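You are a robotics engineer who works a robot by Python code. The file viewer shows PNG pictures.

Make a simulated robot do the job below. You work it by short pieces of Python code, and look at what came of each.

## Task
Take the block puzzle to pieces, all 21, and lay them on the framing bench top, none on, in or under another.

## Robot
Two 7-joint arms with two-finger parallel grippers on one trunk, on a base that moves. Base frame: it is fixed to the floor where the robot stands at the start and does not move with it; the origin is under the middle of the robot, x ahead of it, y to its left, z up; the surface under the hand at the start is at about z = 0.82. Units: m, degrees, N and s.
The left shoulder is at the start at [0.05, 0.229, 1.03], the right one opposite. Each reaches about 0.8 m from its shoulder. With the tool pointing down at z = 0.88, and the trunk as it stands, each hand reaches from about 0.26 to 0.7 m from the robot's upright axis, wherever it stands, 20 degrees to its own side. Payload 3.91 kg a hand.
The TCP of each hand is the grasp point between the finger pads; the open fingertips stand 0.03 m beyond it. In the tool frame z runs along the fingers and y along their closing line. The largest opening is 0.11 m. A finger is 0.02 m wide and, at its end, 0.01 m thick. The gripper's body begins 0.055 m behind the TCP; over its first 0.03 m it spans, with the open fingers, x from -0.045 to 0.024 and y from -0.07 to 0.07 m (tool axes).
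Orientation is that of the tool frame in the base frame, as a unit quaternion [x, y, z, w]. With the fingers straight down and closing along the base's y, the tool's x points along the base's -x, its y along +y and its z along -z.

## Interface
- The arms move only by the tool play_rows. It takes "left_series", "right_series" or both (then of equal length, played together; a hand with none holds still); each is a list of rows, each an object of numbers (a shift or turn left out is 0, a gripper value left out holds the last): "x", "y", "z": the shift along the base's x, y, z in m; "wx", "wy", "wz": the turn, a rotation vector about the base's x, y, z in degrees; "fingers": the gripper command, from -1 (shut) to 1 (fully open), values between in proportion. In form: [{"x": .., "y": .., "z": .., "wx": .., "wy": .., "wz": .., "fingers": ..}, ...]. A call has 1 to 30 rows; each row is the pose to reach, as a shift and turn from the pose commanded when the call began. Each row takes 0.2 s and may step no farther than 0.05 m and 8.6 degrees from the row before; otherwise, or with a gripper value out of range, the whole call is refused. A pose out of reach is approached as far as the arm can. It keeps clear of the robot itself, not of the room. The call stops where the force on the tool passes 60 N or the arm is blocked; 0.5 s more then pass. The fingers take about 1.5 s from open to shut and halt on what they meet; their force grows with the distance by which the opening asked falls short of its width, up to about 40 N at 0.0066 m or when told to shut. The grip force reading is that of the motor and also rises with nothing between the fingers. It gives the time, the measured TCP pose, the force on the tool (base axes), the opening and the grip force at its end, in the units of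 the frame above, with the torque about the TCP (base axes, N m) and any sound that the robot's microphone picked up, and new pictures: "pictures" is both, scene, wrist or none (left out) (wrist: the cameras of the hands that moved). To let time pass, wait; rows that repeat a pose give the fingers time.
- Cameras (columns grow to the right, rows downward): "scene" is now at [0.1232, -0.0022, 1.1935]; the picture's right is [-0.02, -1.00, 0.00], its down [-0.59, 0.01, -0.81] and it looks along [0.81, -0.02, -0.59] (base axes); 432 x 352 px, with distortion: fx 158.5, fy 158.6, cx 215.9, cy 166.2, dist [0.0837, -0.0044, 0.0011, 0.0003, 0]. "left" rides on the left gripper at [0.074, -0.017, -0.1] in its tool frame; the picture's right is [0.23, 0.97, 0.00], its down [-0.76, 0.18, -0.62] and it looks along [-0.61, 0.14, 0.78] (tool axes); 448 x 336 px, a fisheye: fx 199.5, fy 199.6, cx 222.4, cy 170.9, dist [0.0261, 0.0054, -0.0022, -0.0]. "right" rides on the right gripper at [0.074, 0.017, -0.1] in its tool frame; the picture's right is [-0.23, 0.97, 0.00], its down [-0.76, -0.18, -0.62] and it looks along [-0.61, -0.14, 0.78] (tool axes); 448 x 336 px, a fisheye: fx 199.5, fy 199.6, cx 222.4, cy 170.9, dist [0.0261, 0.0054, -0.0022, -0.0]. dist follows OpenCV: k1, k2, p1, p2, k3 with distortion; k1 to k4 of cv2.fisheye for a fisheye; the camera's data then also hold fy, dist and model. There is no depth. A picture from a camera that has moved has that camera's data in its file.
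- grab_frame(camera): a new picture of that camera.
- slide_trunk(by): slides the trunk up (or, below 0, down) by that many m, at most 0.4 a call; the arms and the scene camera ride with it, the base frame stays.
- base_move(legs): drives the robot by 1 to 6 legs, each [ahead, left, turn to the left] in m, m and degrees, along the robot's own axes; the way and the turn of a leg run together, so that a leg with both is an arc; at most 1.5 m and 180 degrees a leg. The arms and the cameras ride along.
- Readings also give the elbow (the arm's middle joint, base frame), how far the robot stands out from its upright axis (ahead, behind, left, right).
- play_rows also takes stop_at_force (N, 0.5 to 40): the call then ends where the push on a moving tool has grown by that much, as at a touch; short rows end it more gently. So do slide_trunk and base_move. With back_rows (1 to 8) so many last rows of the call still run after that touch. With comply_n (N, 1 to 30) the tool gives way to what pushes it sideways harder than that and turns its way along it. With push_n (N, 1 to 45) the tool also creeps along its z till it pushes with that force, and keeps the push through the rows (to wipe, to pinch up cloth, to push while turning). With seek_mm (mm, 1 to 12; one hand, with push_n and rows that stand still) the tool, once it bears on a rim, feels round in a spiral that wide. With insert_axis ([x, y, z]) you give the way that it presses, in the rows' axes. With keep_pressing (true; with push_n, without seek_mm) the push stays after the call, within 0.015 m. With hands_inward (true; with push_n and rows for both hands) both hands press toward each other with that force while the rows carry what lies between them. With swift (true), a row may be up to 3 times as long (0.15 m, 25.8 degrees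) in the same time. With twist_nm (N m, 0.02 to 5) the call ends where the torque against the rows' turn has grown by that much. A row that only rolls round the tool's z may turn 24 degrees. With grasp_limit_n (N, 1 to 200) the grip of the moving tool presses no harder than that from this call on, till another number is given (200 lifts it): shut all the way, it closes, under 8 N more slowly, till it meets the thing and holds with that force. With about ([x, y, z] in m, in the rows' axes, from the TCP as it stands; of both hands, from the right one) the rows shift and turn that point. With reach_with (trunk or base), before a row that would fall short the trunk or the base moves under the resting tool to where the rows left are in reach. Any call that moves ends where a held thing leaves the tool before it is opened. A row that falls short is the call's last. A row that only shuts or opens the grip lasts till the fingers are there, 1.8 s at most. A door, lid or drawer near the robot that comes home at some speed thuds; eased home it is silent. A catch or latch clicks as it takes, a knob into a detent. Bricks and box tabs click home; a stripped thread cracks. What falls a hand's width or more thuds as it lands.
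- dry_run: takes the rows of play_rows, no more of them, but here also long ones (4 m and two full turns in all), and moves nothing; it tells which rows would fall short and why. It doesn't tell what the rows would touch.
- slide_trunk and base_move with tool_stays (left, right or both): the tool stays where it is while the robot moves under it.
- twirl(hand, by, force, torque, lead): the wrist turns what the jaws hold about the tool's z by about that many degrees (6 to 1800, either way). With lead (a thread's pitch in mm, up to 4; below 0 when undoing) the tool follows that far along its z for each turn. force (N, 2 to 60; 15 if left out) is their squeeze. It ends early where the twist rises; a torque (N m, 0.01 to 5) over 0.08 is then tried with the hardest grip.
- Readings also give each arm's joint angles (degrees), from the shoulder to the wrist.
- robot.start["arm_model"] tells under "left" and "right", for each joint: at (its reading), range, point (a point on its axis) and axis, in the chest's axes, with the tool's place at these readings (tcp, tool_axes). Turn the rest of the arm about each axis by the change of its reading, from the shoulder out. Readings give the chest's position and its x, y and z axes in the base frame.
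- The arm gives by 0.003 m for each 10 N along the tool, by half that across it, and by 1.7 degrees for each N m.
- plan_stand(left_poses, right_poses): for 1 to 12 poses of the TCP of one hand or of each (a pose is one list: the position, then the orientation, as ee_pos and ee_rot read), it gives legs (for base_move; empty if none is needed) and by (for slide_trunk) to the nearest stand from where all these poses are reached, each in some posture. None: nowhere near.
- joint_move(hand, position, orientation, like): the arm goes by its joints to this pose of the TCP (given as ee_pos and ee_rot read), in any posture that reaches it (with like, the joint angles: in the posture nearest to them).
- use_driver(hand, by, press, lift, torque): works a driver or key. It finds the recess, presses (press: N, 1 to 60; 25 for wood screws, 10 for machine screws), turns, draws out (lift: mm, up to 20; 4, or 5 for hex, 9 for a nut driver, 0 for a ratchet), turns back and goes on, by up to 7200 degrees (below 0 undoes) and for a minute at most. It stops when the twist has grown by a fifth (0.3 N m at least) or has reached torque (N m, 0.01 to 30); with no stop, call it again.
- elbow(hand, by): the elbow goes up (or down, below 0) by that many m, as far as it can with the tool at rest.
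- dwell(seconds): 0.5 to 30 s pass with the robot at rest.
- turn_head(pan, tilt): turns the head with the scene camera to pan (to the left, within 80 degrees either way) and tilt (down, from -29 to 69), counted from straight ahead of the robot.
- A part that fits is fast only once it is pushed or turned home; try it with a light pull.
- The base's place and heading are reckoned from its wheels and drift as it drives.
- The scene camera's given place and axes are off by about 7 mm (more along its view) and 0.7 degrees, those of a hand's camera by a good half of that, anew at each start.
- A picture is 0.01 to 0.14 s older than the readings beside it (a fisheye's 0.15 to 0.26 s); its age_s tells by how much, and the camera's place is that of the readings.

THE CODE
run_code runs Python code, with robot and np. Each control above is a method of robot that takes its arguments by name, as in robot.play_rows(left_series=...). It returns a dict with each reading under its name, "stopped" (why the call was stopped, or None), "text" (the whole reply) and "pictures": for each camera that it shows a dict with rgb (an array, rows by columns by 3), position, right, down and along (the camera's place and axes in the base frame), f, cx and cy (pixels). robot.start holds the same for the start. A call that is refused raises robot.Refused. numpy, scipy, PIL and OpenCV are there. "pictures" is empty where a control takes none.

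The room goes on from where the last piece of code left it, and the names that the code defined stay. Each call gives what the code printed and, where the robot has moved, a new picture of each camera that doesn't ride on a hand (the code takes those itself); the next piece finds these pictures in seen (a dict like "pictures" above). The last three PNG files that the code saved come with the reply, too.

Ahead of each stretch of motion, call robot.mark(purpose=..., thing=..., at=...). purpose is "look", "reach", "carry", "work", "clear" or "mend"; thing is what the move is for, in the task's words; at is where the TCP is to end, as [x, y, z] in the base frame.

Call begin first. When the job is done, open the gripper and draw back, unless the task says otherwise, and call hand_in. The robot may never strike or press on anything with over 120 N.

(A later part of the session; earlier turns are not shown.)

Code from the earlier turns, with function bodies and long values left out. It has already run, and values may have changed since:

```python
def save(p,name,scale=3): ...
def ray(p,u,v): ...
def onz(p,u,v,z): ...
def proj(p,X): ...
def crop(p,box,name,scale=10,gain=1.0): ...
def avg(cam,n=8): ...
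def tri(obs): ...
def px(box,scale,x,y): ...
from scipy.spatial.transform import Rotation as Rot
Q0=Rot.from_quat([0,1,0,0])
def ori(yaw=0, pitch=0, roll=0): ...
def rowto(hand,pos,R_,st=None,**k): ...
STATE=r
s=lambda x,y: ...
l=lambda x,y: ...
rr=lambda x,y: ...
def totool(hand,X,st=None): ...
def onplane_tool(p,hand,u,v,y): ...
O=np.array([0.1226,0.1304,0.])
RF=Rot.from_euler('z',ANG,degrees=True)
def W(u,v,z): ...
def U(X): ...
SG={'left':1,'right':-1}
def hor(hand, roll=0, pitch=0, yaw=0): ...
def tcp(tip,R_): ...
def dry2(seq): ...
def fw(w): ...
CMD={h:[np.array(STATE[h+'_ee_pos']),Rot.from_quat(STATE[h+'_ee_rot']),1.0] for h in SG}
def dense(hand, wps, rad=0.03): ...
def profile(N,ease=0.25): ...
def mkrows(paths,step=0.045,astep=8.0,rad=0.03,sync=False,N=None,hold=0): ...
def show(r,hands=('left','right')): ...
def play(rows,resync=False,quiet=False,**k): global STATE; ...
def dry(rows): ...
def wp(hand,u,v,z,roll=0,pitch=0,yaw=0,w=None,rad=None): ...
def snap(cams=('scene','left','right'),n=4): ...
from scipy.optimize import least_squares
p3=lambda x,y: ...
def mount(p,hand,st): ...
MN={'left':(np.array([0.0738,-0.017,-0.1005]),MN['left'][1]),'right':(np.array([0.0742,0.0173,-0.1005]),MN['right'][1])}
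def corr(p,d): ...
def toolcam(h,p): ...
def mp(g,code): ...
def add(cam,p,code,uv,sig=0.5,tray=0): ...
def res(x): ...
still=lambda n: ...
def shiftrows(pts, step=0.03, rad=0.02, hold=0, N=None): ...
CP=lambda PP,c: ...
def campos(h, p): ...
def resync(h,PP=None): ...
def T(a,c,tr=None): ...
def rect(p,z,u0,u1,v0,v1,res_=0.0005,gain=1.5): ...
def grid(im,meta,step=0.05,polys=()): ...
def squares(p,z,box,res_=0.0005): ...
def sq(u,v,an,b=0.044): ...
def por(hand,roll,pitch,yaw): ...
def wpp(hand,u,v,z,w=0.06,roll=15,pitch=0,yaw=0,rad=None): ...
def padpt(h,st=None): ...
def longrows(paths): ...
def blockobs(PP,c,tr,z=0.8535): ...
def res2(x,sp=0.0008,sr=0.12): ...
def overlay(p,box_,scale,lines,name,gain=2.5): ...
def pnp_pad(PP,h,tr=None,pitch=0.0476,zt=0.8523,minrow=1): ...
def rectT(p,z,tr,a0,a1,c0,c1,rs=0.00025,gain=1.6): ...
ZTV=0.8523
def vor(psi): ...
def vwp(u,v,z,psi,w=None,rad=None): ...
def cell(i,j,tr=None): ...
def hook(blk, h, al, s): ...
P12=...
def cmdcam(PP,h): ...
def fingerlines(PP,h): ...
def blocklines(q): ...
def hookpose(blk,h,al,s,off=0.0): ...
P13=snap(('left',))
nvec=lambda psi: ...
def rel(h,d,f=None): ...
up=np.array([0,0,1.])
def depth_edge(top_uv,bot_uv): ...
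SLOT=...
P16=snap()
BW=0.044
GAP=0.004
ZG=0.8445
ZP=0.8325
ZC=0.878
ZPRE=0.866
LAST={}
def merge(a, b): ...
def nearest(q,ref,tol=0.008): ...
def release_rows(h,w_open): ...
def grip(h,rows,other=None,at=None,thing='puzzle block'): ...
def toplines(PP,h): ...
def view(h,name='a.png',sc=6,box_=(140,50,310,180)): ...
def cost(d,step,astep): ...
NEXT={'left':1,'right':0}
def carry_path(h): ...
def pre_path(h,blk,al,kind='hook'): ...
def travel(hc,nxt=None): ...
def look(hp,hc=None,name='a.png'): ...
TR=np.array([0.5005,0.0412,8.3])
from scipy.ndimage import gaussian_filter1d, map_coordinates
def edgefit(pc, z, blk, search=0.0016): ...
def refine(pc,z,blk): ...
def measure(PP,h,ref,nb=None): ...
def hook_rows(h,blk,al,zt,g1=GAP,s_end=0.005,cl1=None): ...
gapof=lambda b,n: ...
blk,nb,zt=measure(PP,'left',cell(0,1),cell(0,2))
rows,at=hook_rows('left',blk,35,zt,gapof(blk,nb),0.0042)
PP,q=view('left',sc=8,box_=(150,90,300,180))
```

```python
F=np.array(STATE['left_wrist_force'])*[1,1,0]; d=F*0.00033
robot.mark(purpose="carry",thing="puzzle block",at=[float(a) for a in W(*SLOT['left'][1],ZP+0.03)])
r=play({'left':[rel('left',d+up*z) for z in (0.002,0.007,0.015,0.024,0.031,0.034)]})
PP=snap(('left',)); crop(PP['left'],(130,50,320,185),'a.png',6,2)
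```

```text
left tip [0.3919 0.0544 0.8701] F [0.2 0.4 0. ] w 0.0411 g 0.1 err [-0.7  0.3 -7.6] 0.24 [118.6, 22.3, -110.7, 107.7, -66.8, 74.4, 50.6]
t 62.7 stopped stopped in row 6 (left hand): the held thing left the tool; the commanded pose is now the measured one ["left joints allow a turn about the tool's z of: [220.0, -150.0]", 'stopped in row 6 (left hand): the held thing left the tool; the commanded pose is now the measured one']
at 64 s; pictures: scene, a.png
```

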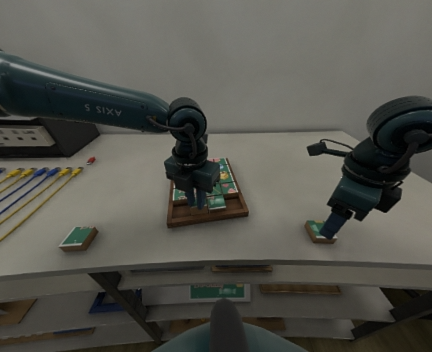

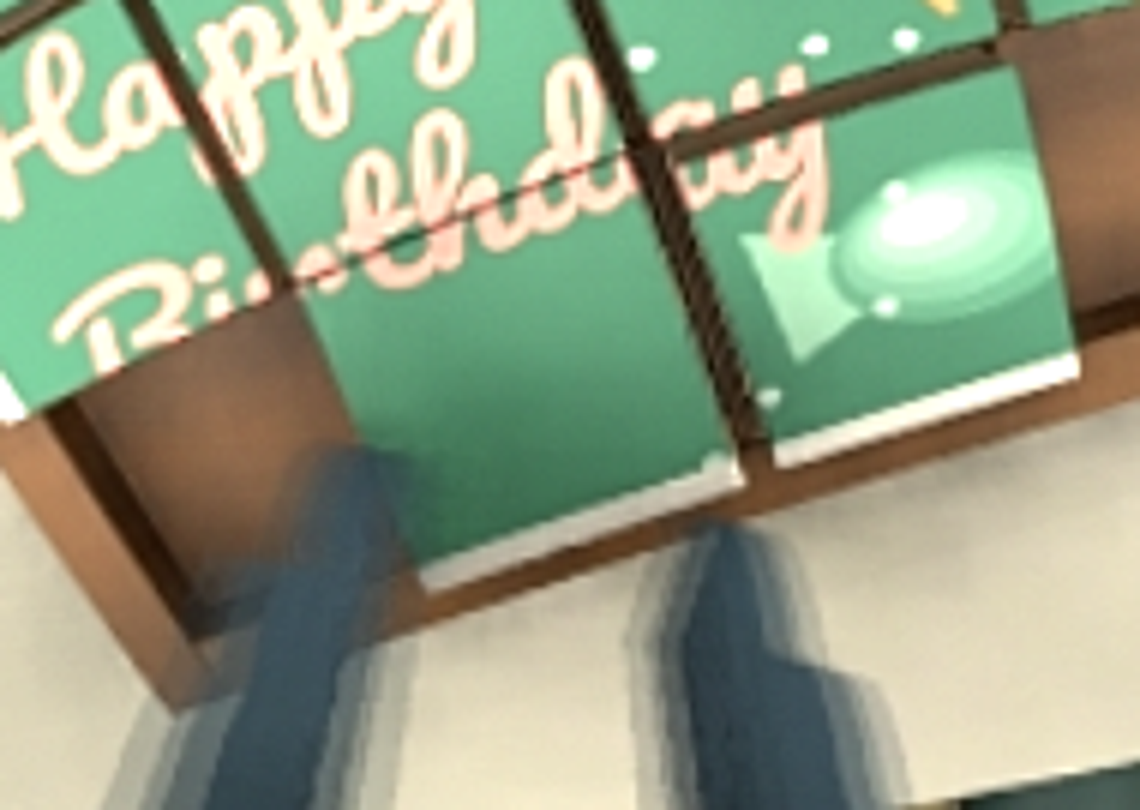

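```python
CMD['left'][1]=vor(LAST['left']['psi'])
PP=snap(n=6)
crop(PP['left'],(130,50,320,185),'a.png',6,2)
crop(PP['scene'],(160,180,255,232),'b.png',12,2.2)
print(squares(CP(PP,'left'),ZTV,(0.33,0.70,-0.14,0.22),0.00025))
```

```text
[[ 0.4921  0.1119  8.7462  0.044   0.044 ]
 [ 0.4588  0.0115  8.3439  0.0437  0.0441]
 [ 0.4639 -0.0362  8.5046  0.0401  0.0441]
 [ 0.4449  0.1049  8.6156  0.044   0.0441]
 [ 0.4119  0.0033  8.5308  0.0436  0.0444]]
at 65 s; pictures: a.png, b.png
```

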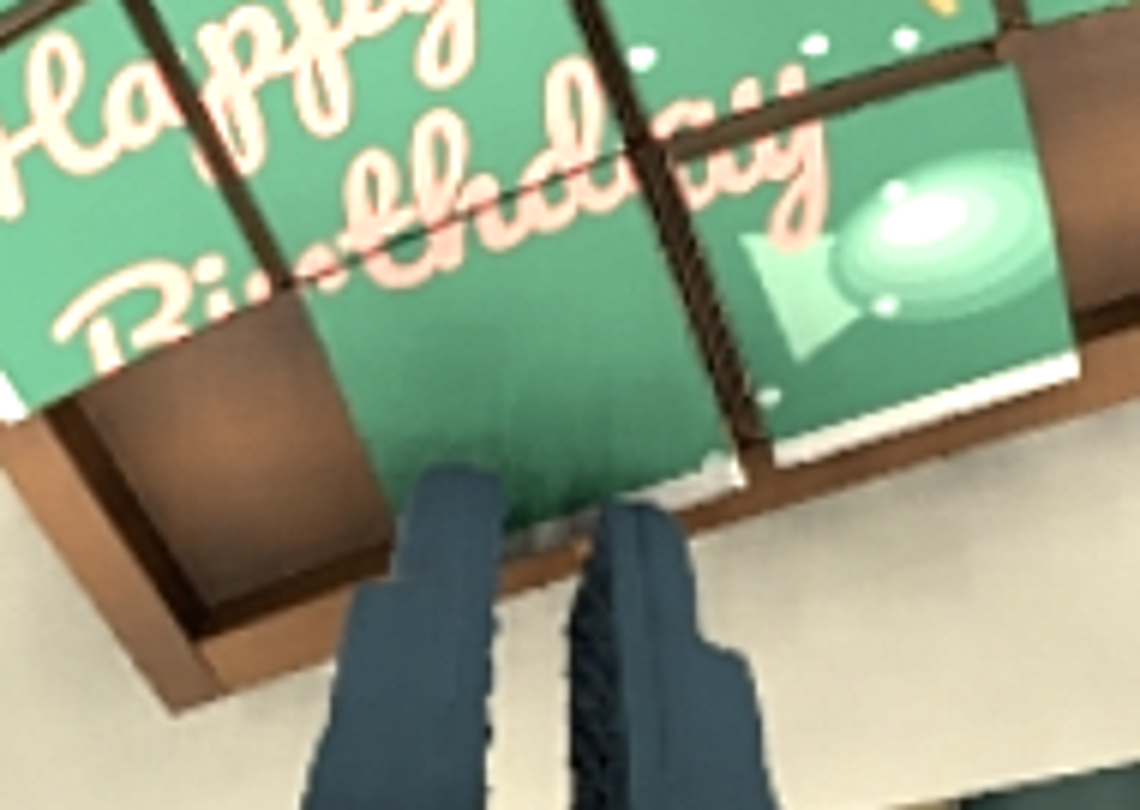

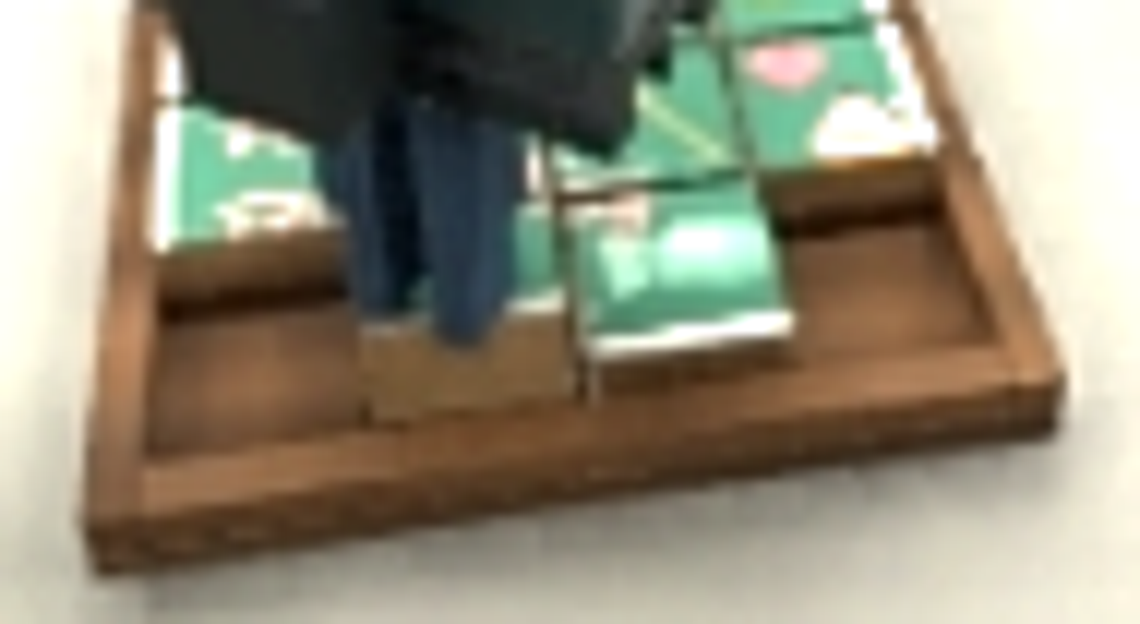

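```python
PT1=PP
A=CP(PP,'left');Sx=CP(PP,'scene')
la=lambda x,y:(A,*px((130,50),6,x,y)); sc_=lambda x,y:(Sx,*px((160,180),12,x,y))
def TT(X): 
    X=U(X); return np.array([*T(X[0]-TR[0],X[1]-TR[1],(0,0,-TR[2])),X[2]])
for nm,a,b in [('tilted FR',(745,484),(562,305)),('tilted FL',(428,594),(362,335)),('nb FL',(779,468),(590,357)),('nb FR',(1079,374),(793,333)),('rim FL',(174,716),(82,520)),('row2 FL',(20,424),(155,250)),('rim inner FL',(192,640),(145,465))]:
    X,e=tri([la(*a),sc_(*b)]); print(nm,TT(X),e)
print(TT(onz(*la(300,292),0.851)),TT(onz(*la(628,152),0.851)))
crop(PP['scene'],(185,195,230,220),'a.png',25,3)
```

```text
tilted FR [-0.1084  0.0015  0.8662] [array([ 0.7, -0.2]), array([-0.2,  0. ])]
tilted FL [-0.1088  0.0441  0.8662] [array([ 1. , -0.3]), array([-0.3, -0.1])]
nb FL [-0.1138 -0.0034  0.8547] [array([ 0.7, -0.2]), array([-0.2,  0. ])]
nb FR [-0.1142 -0.0474  0.8536] [array([ 1.5, -0.4]), array([-0.4,  0.2])]
rim FL [-0.1267  0.1027  0.8433] [array([ 0.4, -0.1]), array([-0.2, -0.1])]
row2 FL [-0.068   0.0896  0.855 ] [array([-0.3,  0.1]), array([0.1, 0. ])]
rim inner FL [-0.115   0.0915  0.8424] [array([ 0.7, -0.2]), array([-0.3, -0.1])]
[-0.0692  0.0464  0.851 ] [-0.068  0.002  0.851]
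at 65 s; pictures: a.png
```

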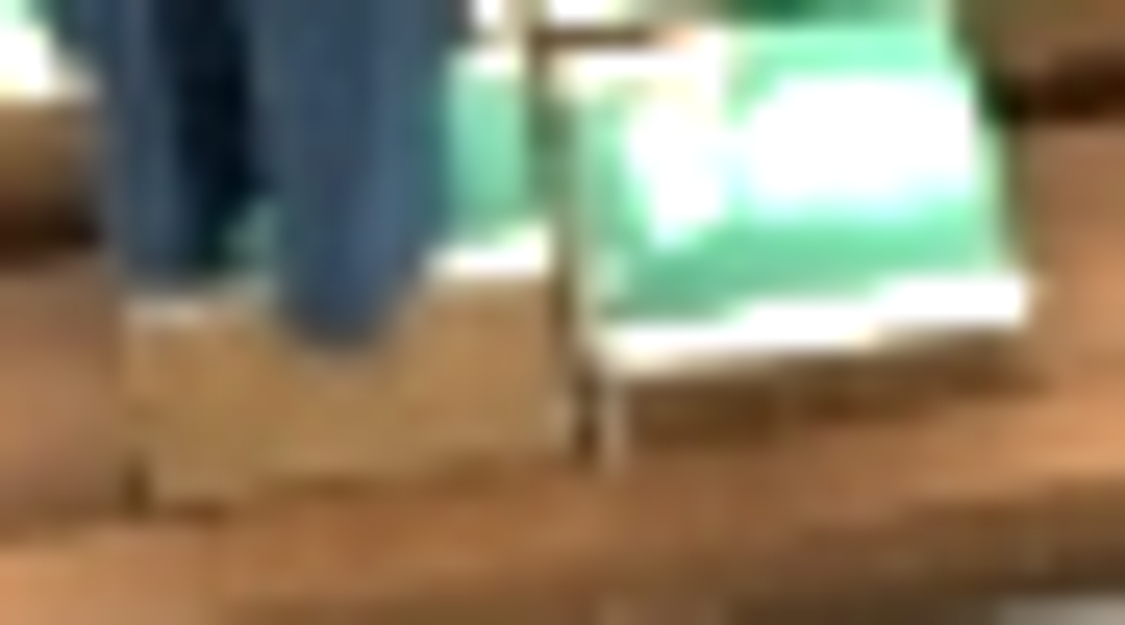

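```python
CMD['left'][2]=fw(0.012)
c=T(-0.1045,0.0236); ps=TR[2]
cur=U(CMD['left'][0])
paths={'left':[vwp(*c,0.874,ps,0.057,0.006),vwp(*c,0.8555,ps)]}
rows=mkrows(paths,step=0.008)
for q_ in rows['left']: q_['fingers']=fw(0.057)
print(len(rows['left']),dry(rows))
robot.mark(purpose="mend",thing="tilted puzzle block",at=[float(a) for a in paths['left'][-1][0]])
r=play(rows)
PP=snap(n=4)
overlay(cmdcam(PP,'left'),(140,70,310,180),7,toplines(PP,'left'),'a.png',2.2)
crop(PP['scene'],(160,180,255,232),'b.png',10,2.2)
```

```text
9 every row is in reach
left tip [0.394  0.0482 0.8552] F [0.1 0.1 0.1] w 0.0567 g 0.0 err [ 0.2 -1.2 -0.3] 0.42 [120.2, 19.8, -115.0, 107.2, -65.5, 69.9, 84.7]
t 67.1 stopped None ["left joints allow a turn about the tool's z of: [260.0, -110.0]"]
at 67 s; pictures: scene, a.png, b.png
```

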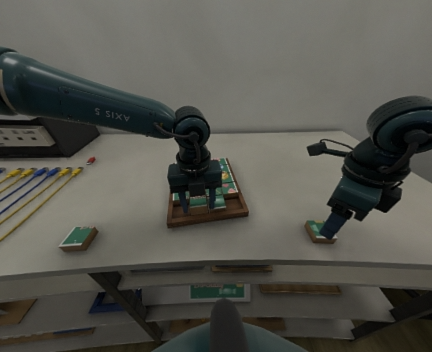

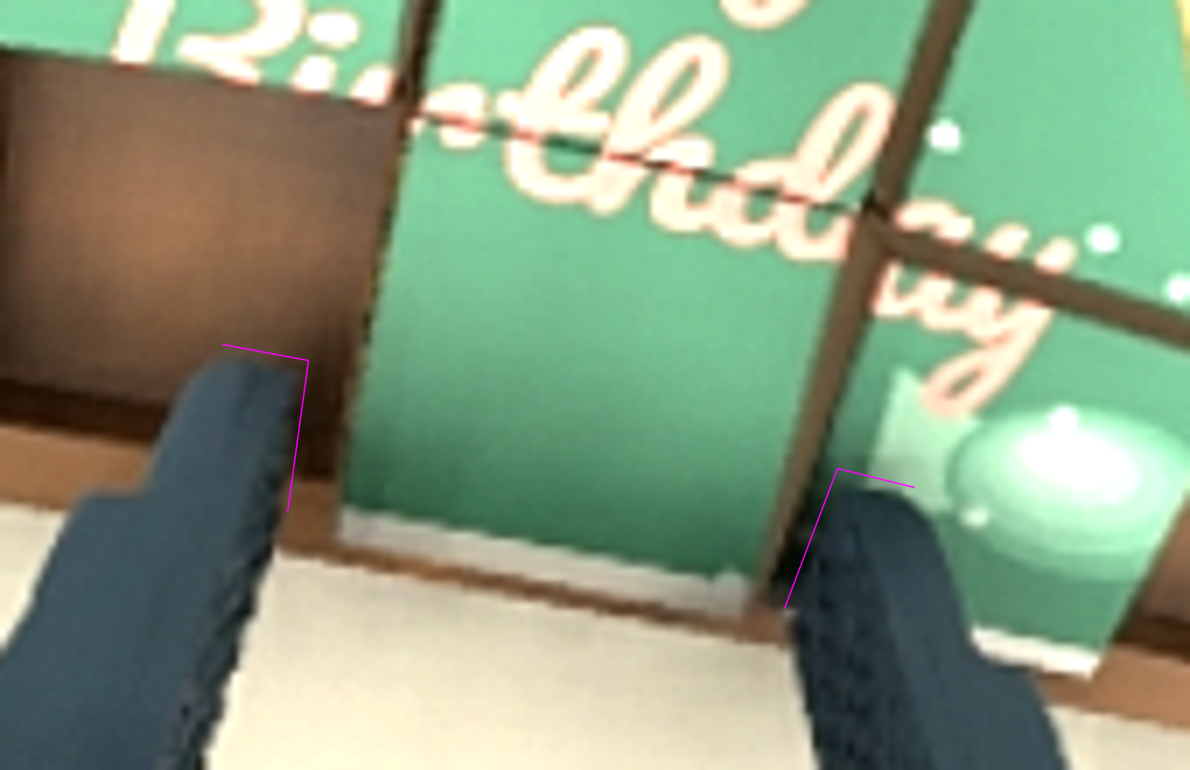

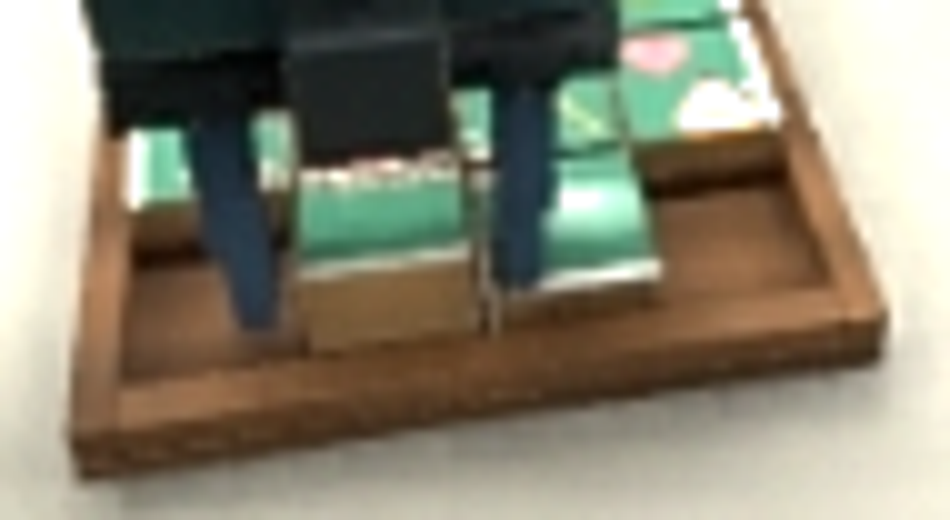

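```python
r=play({'left':[rel('left',-up*0.0012),rel('left',-up*0.0012,-1)]},grasp_limit_n=15)
ax=np.array([np.cos(np.radians(TR[2])),np.sin(np.radians(TR[2])),0]); axw=RF.apply(ax)
if abs(STATE['left_width']-0.0435)<0.002:
    robot.mark(purpose="carry",thing="tilted puzzle block",at=[float(a) for a in W(*SLOT['left'][1],ZP+0.03)])
    r=play({'left':[rel('left',-axw*a_+up*z) for a_,z in ((0.0005,0.002),(0.0015,0.007),(0.003,0.015),(0.004,0.024),(0.004,0.030),(0.004,0.032))]})
PP=snap(n=3)
crop(PP['left'],(130,50,320,185),'a.png',5,2)
crop(PP['scene'],(160,170,255,232),'b.png',9,2.2)
```

```text
left tip [0.3939 0.048  0.8547] F [ 0.6 -0.8  2. ] w 0.0435 g 11.8 err [ 0.  -1.4  0.4] 0.42 [120.1, 19.9, -115.0, 107.4, -65.8, 69.6, 85.0]
t 69.4 stopped None ["left joints allow a turn about the tool's z of: [260.0, -110.0]"]
left tip [0.39   0.0484 0.8878] F [-0.1 -0.5 -0.2] w 0.0435 g 11.8 err [ 0.2 -0.4  1.5] 0.24 [123.6, 20.4, -113.3, 106.9, -61.8, 72.7, 83.6]
t 71.1 stopped None ["left joints allow a turn about the tool's z of: [260.0, -120.0]"]
at 71 s; pictures: scene, a.png, b.png
```

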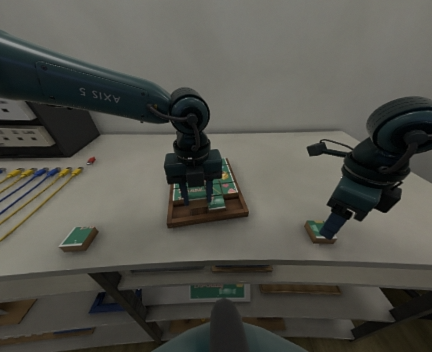

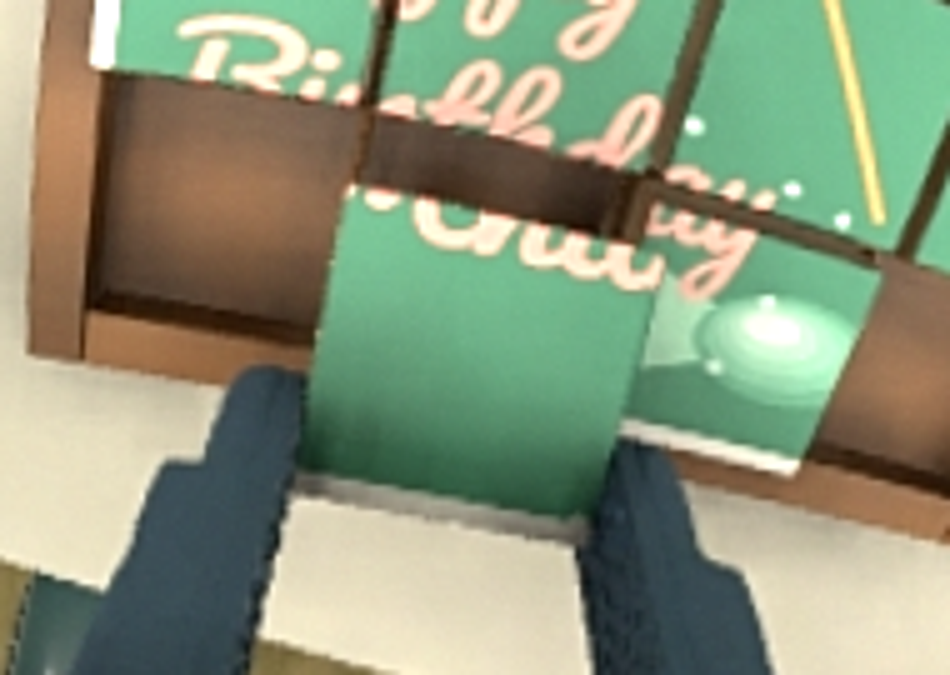

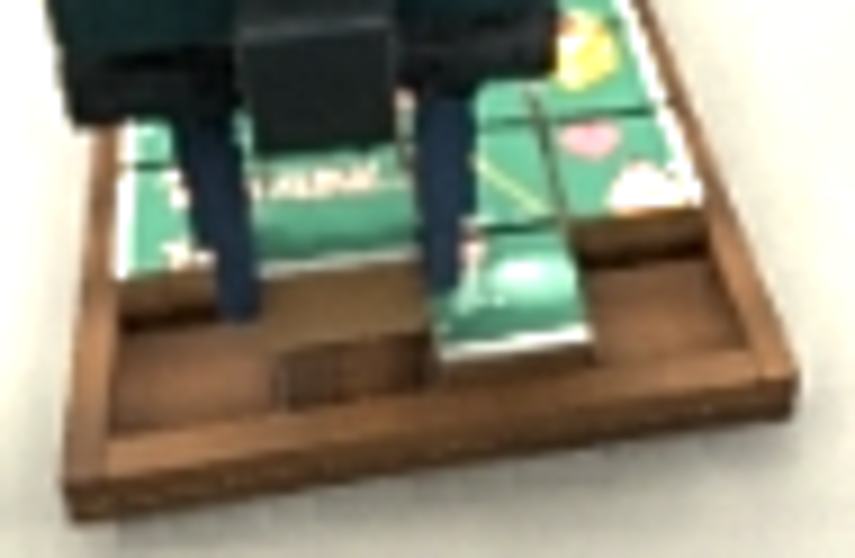

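```python
pc=cmdcam(PP,'left'); uvs=np.array([px((130,50),5,*xy) for xy in [(348,184),(668,249),(582,543),(296,490)]])
loc=np.array([[1,1,0],[1,-1,0],[-1,-1,0],[-1,1,0]])*0.022
Rh=RF*Rot.from_euler('z',TR[2],degrees=True); tip=CMD['left'][0]-up*0.03
f=lambda v:(proj(pc,tip+Rh.apply(v[:3]+Rot.from_euler('y',v[3],degrees=True).apply(loc)))-uvs).ravel()
s_=least_squares(f,[0.015,0,0.003,12],x_scale=[0.001]*3+[1]); print(s_.x,s_.fun.round(1))
crop(PP['left'],(180,75,275,170),'a.png',10,2.5)
```

```text
[ 0.015  -0.0003  0.0004 13.1154] [ 0.4 -0.5 -0.3  1.1  0.6  0.  -0.7 -0.6]
at 71 s; pictures: a.png
```

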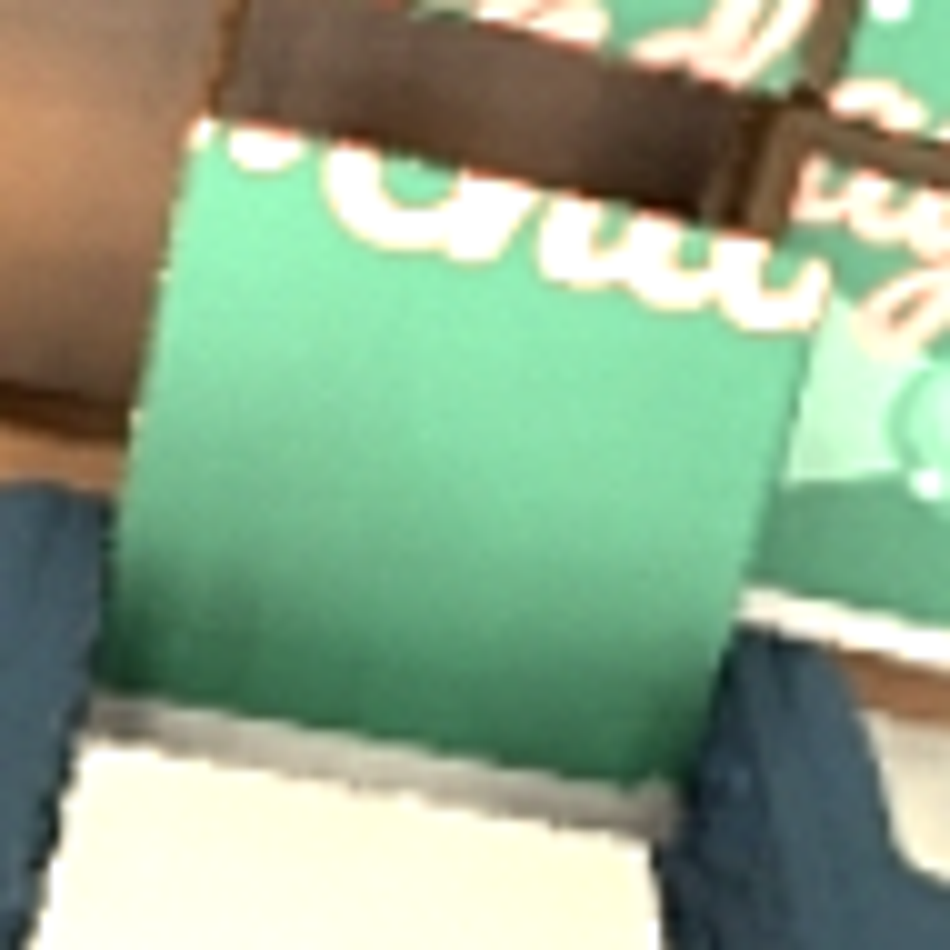

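```python
Rp=RF*Rot.from_euler('y',-13,degrees=True)*Rot.from_euler('z',-180,degrees=True)*Q0
sl=SLOT['left'][1]; NEXT['left']=2
mk=lambda z,rad=0.02:(tcp(W(sl[0]-0.0145,sl[1],z),Rp),Rp,None,rad)
b02=np.array([0.4105,0.0035,8.4])
paths={'left':[mk(0.884),mk(0.8363)],'right':pre_path('right',b02,0,'plain')}
rows=mkrows(paths,step=None); t=dry(rows); print(len(rows['left']),t)
for q_ in rows['left']: q_.pop('fingers')
if t.startswith('every'):
    robot.mark(purpose="carry",thing="puzzle block",at=[float(a) for a in paths['left'][-1][0]])
    r=play(rows)
    PP,q=look('right','left')
```

```text
10 every row is in reach
left tip [0.3263 0.2346 0.8368] F [-0.6 -0.1 -0.7] w 0.0435 g 11.8 err [ 0.7 -0.6  0.5] 0.39 [127.6, 65.4, -123.6, 143.2, -92.6, 75.7, 74.9]
right tip [0.4149 0.0041 0.8649] F [-0.7 -1.  -0.1] w 0.0596 g 0.0 err [ 4.3  0.3 -1.1] 0.11 [118.4, 12.3, -112.3, 97.3, -63.3, 72.7, 67.4]
t 73.8 stopped None ["left joints allow a turn about the tool's z of: [240.0, -90.0]", "right joints allow a turn about the tool's z of: [130.0, -240.0]"]
[[ 0.4958  0.0665  8.4404  0.0449  0.0448]
 [ 0.5013  0.0182  8.455   0.042   0.045 ]
 [ 0.4889  0.1138  8.6273  0.0453  0.0448]
 [ 0.4625 -0.0359  8.6641  0.0448  0.0449]
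 [ 0.4554  0.0117  8.3832  0.0448  0.0451]
 [ 0.4483  0.0594  8.2672  0.045   0.0448]
 [ 0.4408  0.1067  8.7462  0.0456  0.0447]]
at 74 s; pictures: scene, a.png
```

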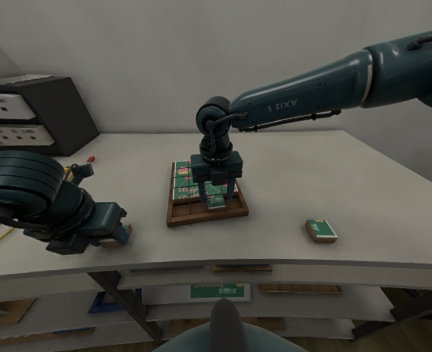

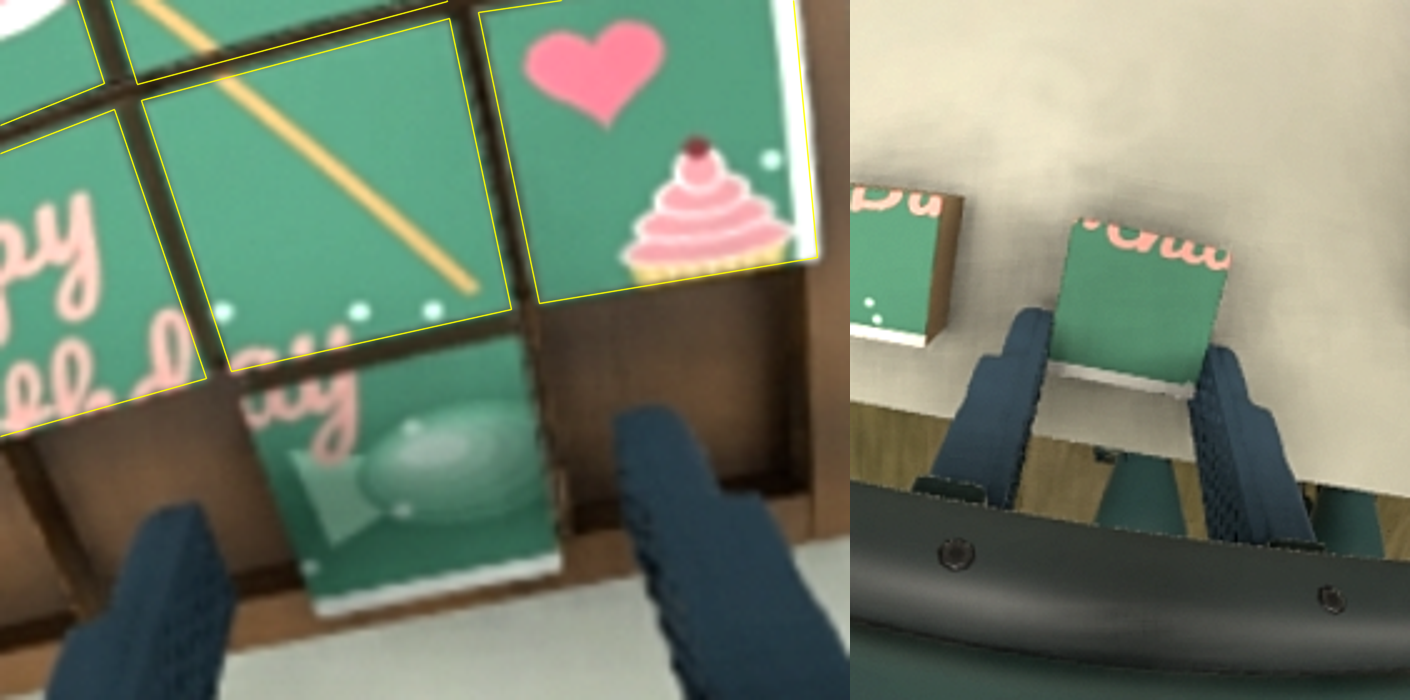

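```python
def trayfit(q,tr):
    a,c=T(q[:,0]-tr[0],q[:,1]-tr[1],(0,0,-tr[2])); i=np.round(a/0.0478+2); j=np.round(1.5-c/0.0478)
    da=np.median(a-(i-2)*0.0478); dc=np.median(c-(1.5-j)*0.0478)
    return np.array([*T(da,dc,tr),tr[2]])
PT=0.0478
def measure(PP,h,ijs):
    pc=cmdcam(PP,h); bx=(0.33,0.70,-0.14,0.22); q=squares(pc,ZTV,bx,0.00025)
    if len(q):
        f=np.array([refine(pc,ZTV,[a[0],a[1],TR[2]]) for a in q]); sz=np.median(f[:,3:5])
    else: sz=0.0438
    zt=ZTV-0.7*np.clip(0.0438/sz-1,-0.015,0.015)*(pc['position'][2]-ZTV)
    q=squares(pc,zt,bx,0.00025); q=q[np.abs(q[:,3]-q[:,4])<0.0016] if len(q) else q
    tr=trayfit(q,TR) if len(q) else TR.copy(); out=[]
    for ij in ijs:
        rf=cell(*ij,tr); a=nearest(q,rf,0.004); src='mask'
        if a is None: a=refine(pc,zt,rf); src='edges'
        b=refine(pc,zt,[a[0],a[1],TR[2]]); good=np.abs(b[3:5]-0.0438)<0.0008
        da=np.array(T(b[0]-a[0],b[1]-a[1],(0,0,-TR[2])))*good*0.7
        out.append(np.array([*T(da[0],da[1],(a[0],a[1],TR[2])),(a[2]+b[2]+TR[2])/3]))
        print(ij,src,out[-1],b[3:5],'slack',(np.array(T(out[-1][0]-rf[0],out[-1][1]-rf[1],(0,0,-TR[2])))*1000).round(1))
    print('size',round(sz,4),'dz',round(zt-ZTV,4),'tray',tr,len(q))
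    return out,zt,tr
def plain_rows(h,blk,al,zt,wd=0.0435):
    psi=blk[2]-SG[h]*al; zg=ZG+zt-ZTV
    path={h:[vwp(*blk[:2],0.858,psi,None,0.003),vwp(*blk[:2],zg,psi)]}
    rows=mkrows(path,step=0.008)
    for q_ in rows[h]: q_.pop('fingers')
    LAST[h]=dict(psi=psi,al=al,wd=wd,blk=blk,kind='plain'); return rows,path[h][-1][0]
def release_rows(h,w_open=None,down=0.0):
    f=fw(w_open or STATE[h+'_width']+0.011); dz=ZC-(U(CMD[h][0])[2]-0.03); z0=-up*down
    pre=[rel(h,z0)] if down else []
    return {h:pre+[rel(h,z0,f),rel(h,z0,f),rel(h,z0,f)]+[rel(h,up*dz*k,f) for k in (0.06,0.22,0.48,0.74,0.92,1.0)]}
def grip(h,rows,other=None,at=None,thing='puzzle block',lim=8):
    if other: rows=merge(rows,other)
    rows={k:v+[dict(v[-1])] for k,v in rows.items()}; rows[h][-1]['fingers']=-1
    robot.mark(purpose="reach",thing=thing,at=[float(a) for a in at])
    r=play(rows,grasp_limit_n=lim); print('expected width',round(LAST[h]['wd'],4)); return r
(blk,),zt,tr=measure(PP,'right',[(0,2)])
rows,at=plain_rows('right',blk,0,zt)
r=grip('right',rows,release_rows('left',None,0.0012),at,lim=12)
```

```text
(0, 2) edges [0.408  0.0039 8.8305] [0.0439 0.0447] slack [-0.2 -0.6]
size 0.0446 dz 0.0015 tray [0.4993 0.042  8.3   ] 6
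right tip [0.411  0.0023 0.8431] F [ 0.  -0.7  0.3] w 0.0435 g 9.0 err [ 2.8 -1.8 -2.9] 0.33 [116.8, 11.9, -113.6, 98.6, -65.4, 70.4, 68.6]
left tip [0.324  0.2341 0.8796] F [0.2 0.2 0.4] w 0.054 g 0.0 err [-1.5 -0.8  0.8] 0.38 [132.5, 66.4, -118.0, 141.6, -83.2, 80.6, 71.7]
t 77.5 stopped None ["left joints allow a turn about the tool's z of: [240.0, -100.0]", "right joints allow a turn about the tool's z of: [130.0, -240.0]"]
expected width 0.0435
at 78 s; pictures: scene
```

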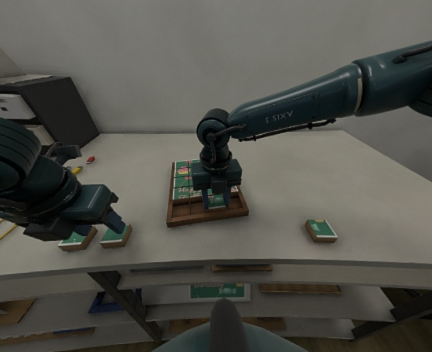

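```python
ZP=0.833
def clearance(rows):
    def sph(h,row):
        p=CMD[h][0]+[row.get('x',0),row.get('y',0),row.get('z',0)]; R_=Rot.from_rotvec(np.radians([row.get('wx',0),row.get('wy',0),row.get('wz',0)]))*CMD[h][1]
        c=[[-0.005,y,-0.085] for y in (-0.045,0,0.045)]+[[0.074,-0.017*SG[h],-0.105],[0,0,-0.14],[0,0,-0.19],[0,0.035,0.01],[0,-0.035,0.01]]
        return p+R_.apply(c),np.array([0.038]*3+[0.025,0.045,0.055,0.02,0.02])
    n=max(len(v) for v in rows.values()); m=[]
    for k in range(n):
        (a,ra),(b,rb)=[sph(h,rows[h][k] if h in rows else {}) for h in SG]
        m.append((np.linalg.norm(a[:,None]-b[None],axis=2)-ra[:,None]-rb[None]).min())
    return round(float(min(m)),3)
def pre_path(h,blk,al,kind='hook'):
    if kind=='hook': c,ps,wd=hookpose(blk,h,al,-0.002); wo=wd+0.0012
    elif kind=='pair': c,ps,wo=blk[:2],blk[2]-SG[h]*al,0.106
    else: c,ps,wo=blk[:2],blk[2]-SG[h]*al,0.058
    return [vwp(*c,ZC+0.002,ps,wo,0.015),vwp(*c,ZPRE,ps)]
def travel(hc,nxt=None,path=None):
    paths={hc:path or carry_path(hc)}
    if nxt: paths[nxt[0]]=pre_path(*nxt)
    rows=mkrows(paths,step=None); t=dry(rows); cl=clearance(rows); print(len(rows[hc]),t,'clearance',cl)
    if not t.startswith('every') or cl<0.015:
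        if path is None: NEXT[hc]-=1
        return None
    if nxt:
        f=paths[nxt[0]][0][2]
        for q_ in rows[nxt[0]]: q_['fingers']=f
    for q_ in rows[hc]: q_.pop('fingers')
    robot.mark(purpose="carry",thing="puzzle block",at=[float(a) for a in paths[hc][-1][0]])
    return play(rows)
TR=np.array([0.5012,0.0415,8.4])
r=travel('right',('left',cell(1,0),45))
if r:
    PP,q=look('left','right')
    (blk,nb,nb2),zt,tr=measure(PP,'left',[(1,0),(1,1),(2,0)])
```

```text
12 every row is in reach clearance 0.069
right tip [ 0.342  -0.1596  0.8311] F [ 1.1 -0.1  2. ] w 0.0432 g 9.2 err [ 1.9  0.4 -1.7] 0.33 [124.5, 43.9, -123.5, 129.0, -75.4, 69.3, 75.7]
left tip [0.4346 0.1121 0.8663] F [ 0.2 -0.5  0. ] w 0.0634 g 0.0 err [ 0.3 -0.   0.3] 0.24 [114.9, 30.9, -110.7, 103.6, -70.6, 78.5, 30.0]
t 80.3 stopped None ["left joints allow a turn about the tool's z of: [200.0, -160.0]", "right joints allow a turn about the tool's z of: [100.0, -250.0]"]
[[ 0.5395  0.1182  8.2072  0.044   0.044 ]
 [ 0.4995  0.065   8.4404  0.0437  0.0437]
 [ 0.4929  0.111   8.427   0.0437  0.0444]
 [ 0.4659 -0.0358  8.1301  0.0438  0.0439]
 [ 0.4592  0.0112  8.1301  0.0438  0.0438]
 [ 0.4525  0.058   8.5691  0.0434  0.0436]
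 [ 0.4461  0.1042  8.9726  0.043   0.0435]]
(1, 0) mask [0.4454 0.1044 8.5378] [0.0435 0.0454] slack [ 0.1 -0.8]
(1, 1) mask [0.452  0.0579 8.4436] [0.0435 0.0439] slack [-0.1  0.2]
(2, 0) mask [0.4928 0.1112 8.2796] [0.0436 0.0444] slack [ 0.2 -0.9]
size 0.0432 dz -0.0013 tray [0.5029 0.0411 8.4   ] 7
at 80 s; pictures: scene, a.png
```

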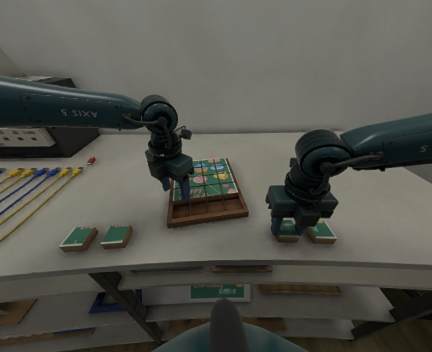

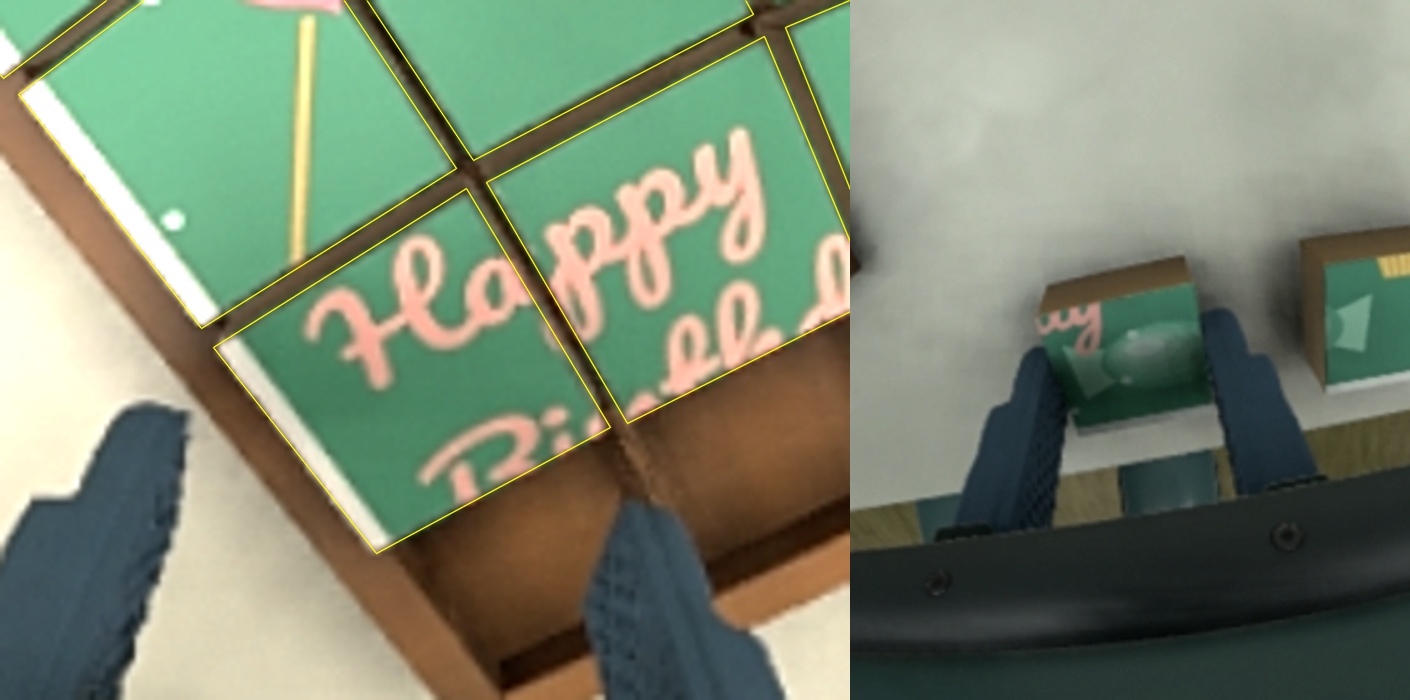

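```python
rows,at=hook_rows('left',blk,45,zt,gapof(blk,nb),0.0048)
r=grip('left',rows,release_rows('right'),at)
PP,q=view('left',sc=7,box_=(150,90,300,180))
```

```text
gap 0.0031 cl1 0.0006 cl2 0.0006
left tip [0.4406 0.1072 0.8444] F [-4.5  3.5  1.4] w 0.0613 g 8.0 err [-1.   0.1  1.2] 0.51 [112.3, 29.1, -111.7, 102.0, -72.6, 76.8, 30.1]
right tip [ 0.3422 -0.1603  0.8769] F [-0.3  0.9  0. ] w 0.0544 g 0.0 err [ 2.  -0.3 -1.1] 0.33 [128.9, 45.2, -119.1, 127.7, -68.5, 74.9, 73.1]
t 82.9 stopped None ["left joints allow a turn about the tool's z of: [200.0, -160.0]", "right joints allow a turn about the tool's z of: [110.0, -250.0]"]
expected width 0.0622
at 83 s; pictures: scene, a.png
```

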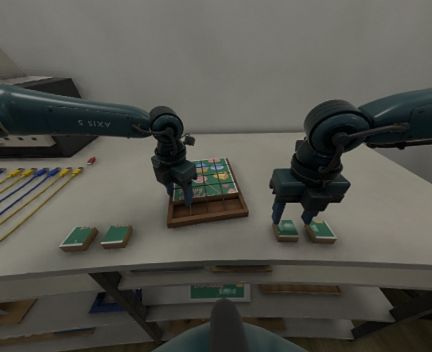

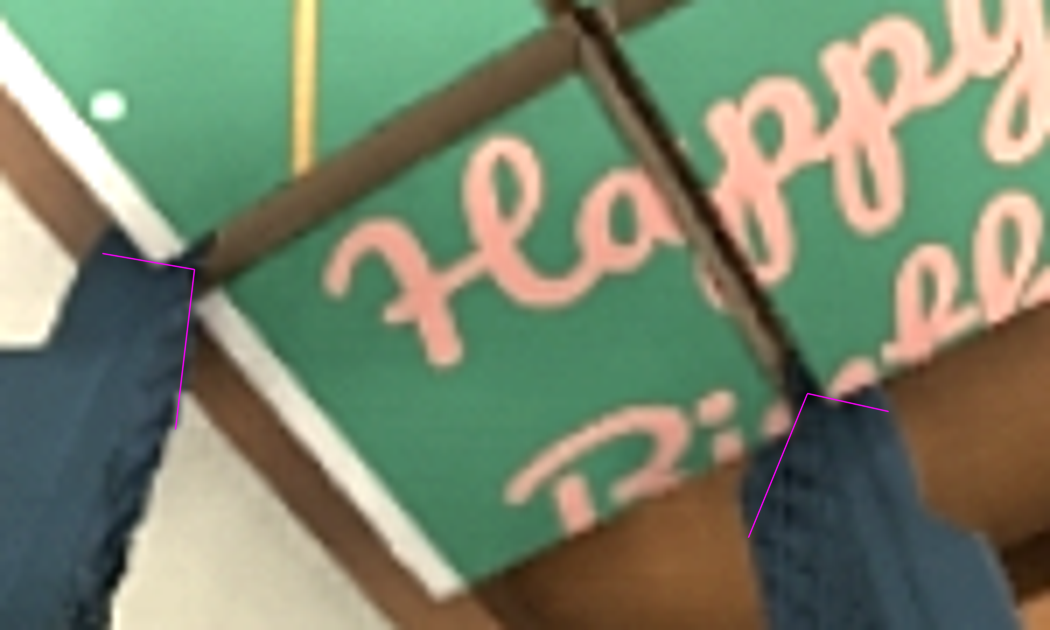

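```python
r=travel('left',('right',cell(1,3)-[0.002,0,0],45))
if r:
    PP,q=look('right','left')
    (blk,nb,nb2),zt,tr=measure(PP,'right',[(1,3),(1,2),(2,3)])
```

```text
14 every row is in reach clearance 0.107
left tip [0.4083 0.3184 0.832 ] F [-0.   0.2  0.6] w 0.0613 g 8.0 err [-0.4 -0.9 -0.8] 0.41 [116.7, 66.1, -118.0, 112.7, -81.5, 82.7, -2.0]
right tip [ 0.4567 -0.0456  0.8637] F [ 0.1 -0.3  0.1] w 0.0634 g 0.0 err [ 0.8 -0.2 -2.3] 0.37 [112.5, 20.0, -109.6, 93.7, -69.5, 77.7, 15.1]
t 86.1 stopped None ["left joints allow a turn about the tool's z of: [170.0, -170.0]", "right joints allow a turn about the tool's z of: [180.0, -190.0]"]
[[ 0.5589 -0.0231  8.6641  0.0443  0.0446]
 [ 0.512  -0.0298  8.9067  0.0443  0.0447]
 [ 0.5048  0.0169  8.7462  0.0441  0.0443]
 [ 0.4648 -0.0366  8.6525  0.0443  0.0441]
 [ 0.4576  0.01    8.2594  0.0442  0.0442]
 [ 0.4508  0.0563  8.7462  0.044   0.0443]]
(1, 3) mask [ 0.4646 -0.0367  8.5903] [0.0437 0.0453] slack [0.1 0.6]
(1, 2) mask [0.4575 0.0099 8.4718] [0.0437 0.044 ] slack [-0.  -0.1]
(2, 3) mask [ 0.5121 -0.0302  8.7811] [0.0436 0.0435] slack [0.3 0. ]
size 0.0437 dz -0.0003 tray [0.5013 0.0406 8.4   ] 6
at 86 s; pictures: scene, a.png
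```

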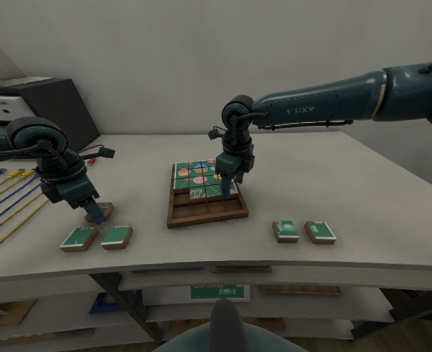

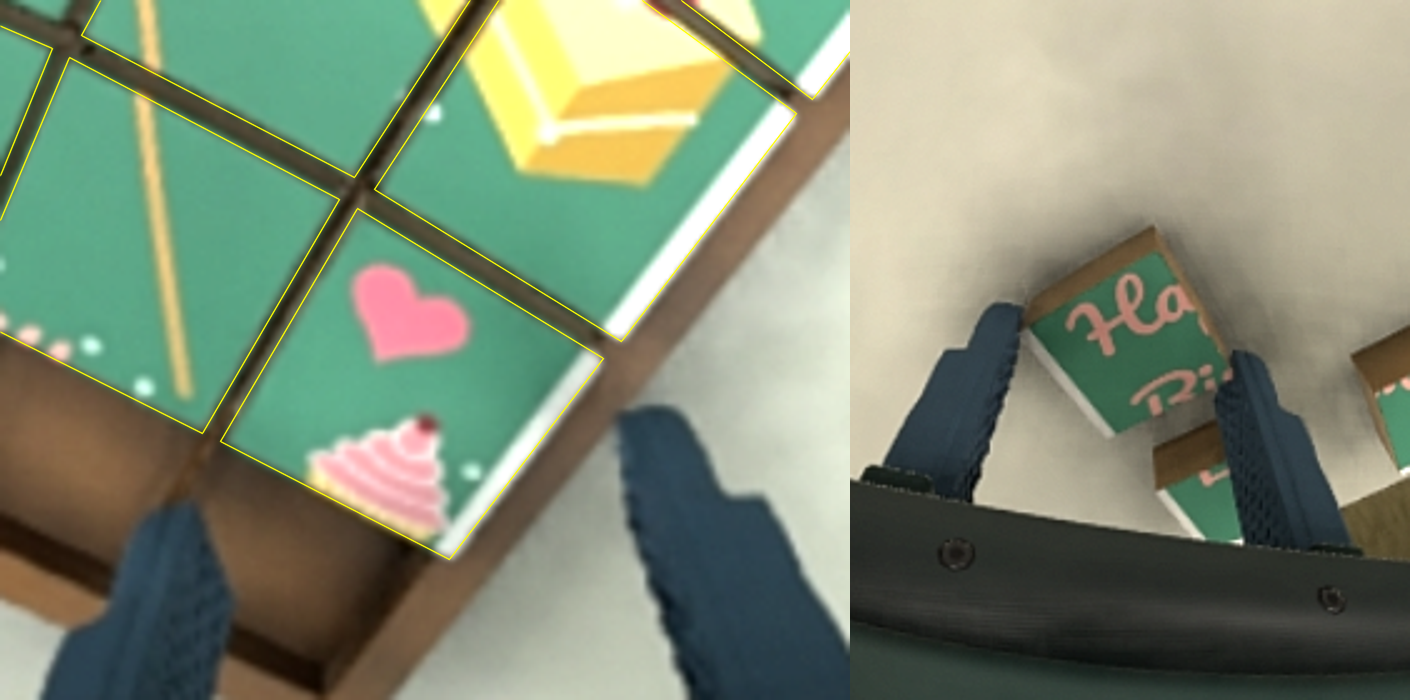

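```python
rows,at=hook_rows('right',blk,45,zt,gapof(blk,nb),0.004)
r=grip('right',rows,release_rows('left',0.069),at)
PP,q=view('right',sc=7,box_=(150,90,300,180))
```

```text
gap 0.0033 cl1 0.0006 cl2 0.0006
right tip [ 0.4632 -0.0423  0.8433] F [-1.7 -1.7  3.1] w 0.0619 g 5.2 err [ 1.7 -1.4 -0.9] 0.42 [110.2, 18.7, -110.6, 92.1, -71.0, 76.3, 14.8]
left tip [0.4081 0.3202 0.88  ] F [-0.3  0.6 -0.8] w 0.0694 g 0.1 err [-0.5  0.9  2. ] 0.41 [120.6, 66.1, -114.2, 111.5, -77.4, 89.2, -2.6]
t 88.7 stopped None ["left joints allow a turn about the tool's z of: [170.0, -180.0]", "right joints allow a turn about the tool's z of: [180.0, -190.0]"]
expected width 0.0622
at 89 s; pictures: scene, a.png
```

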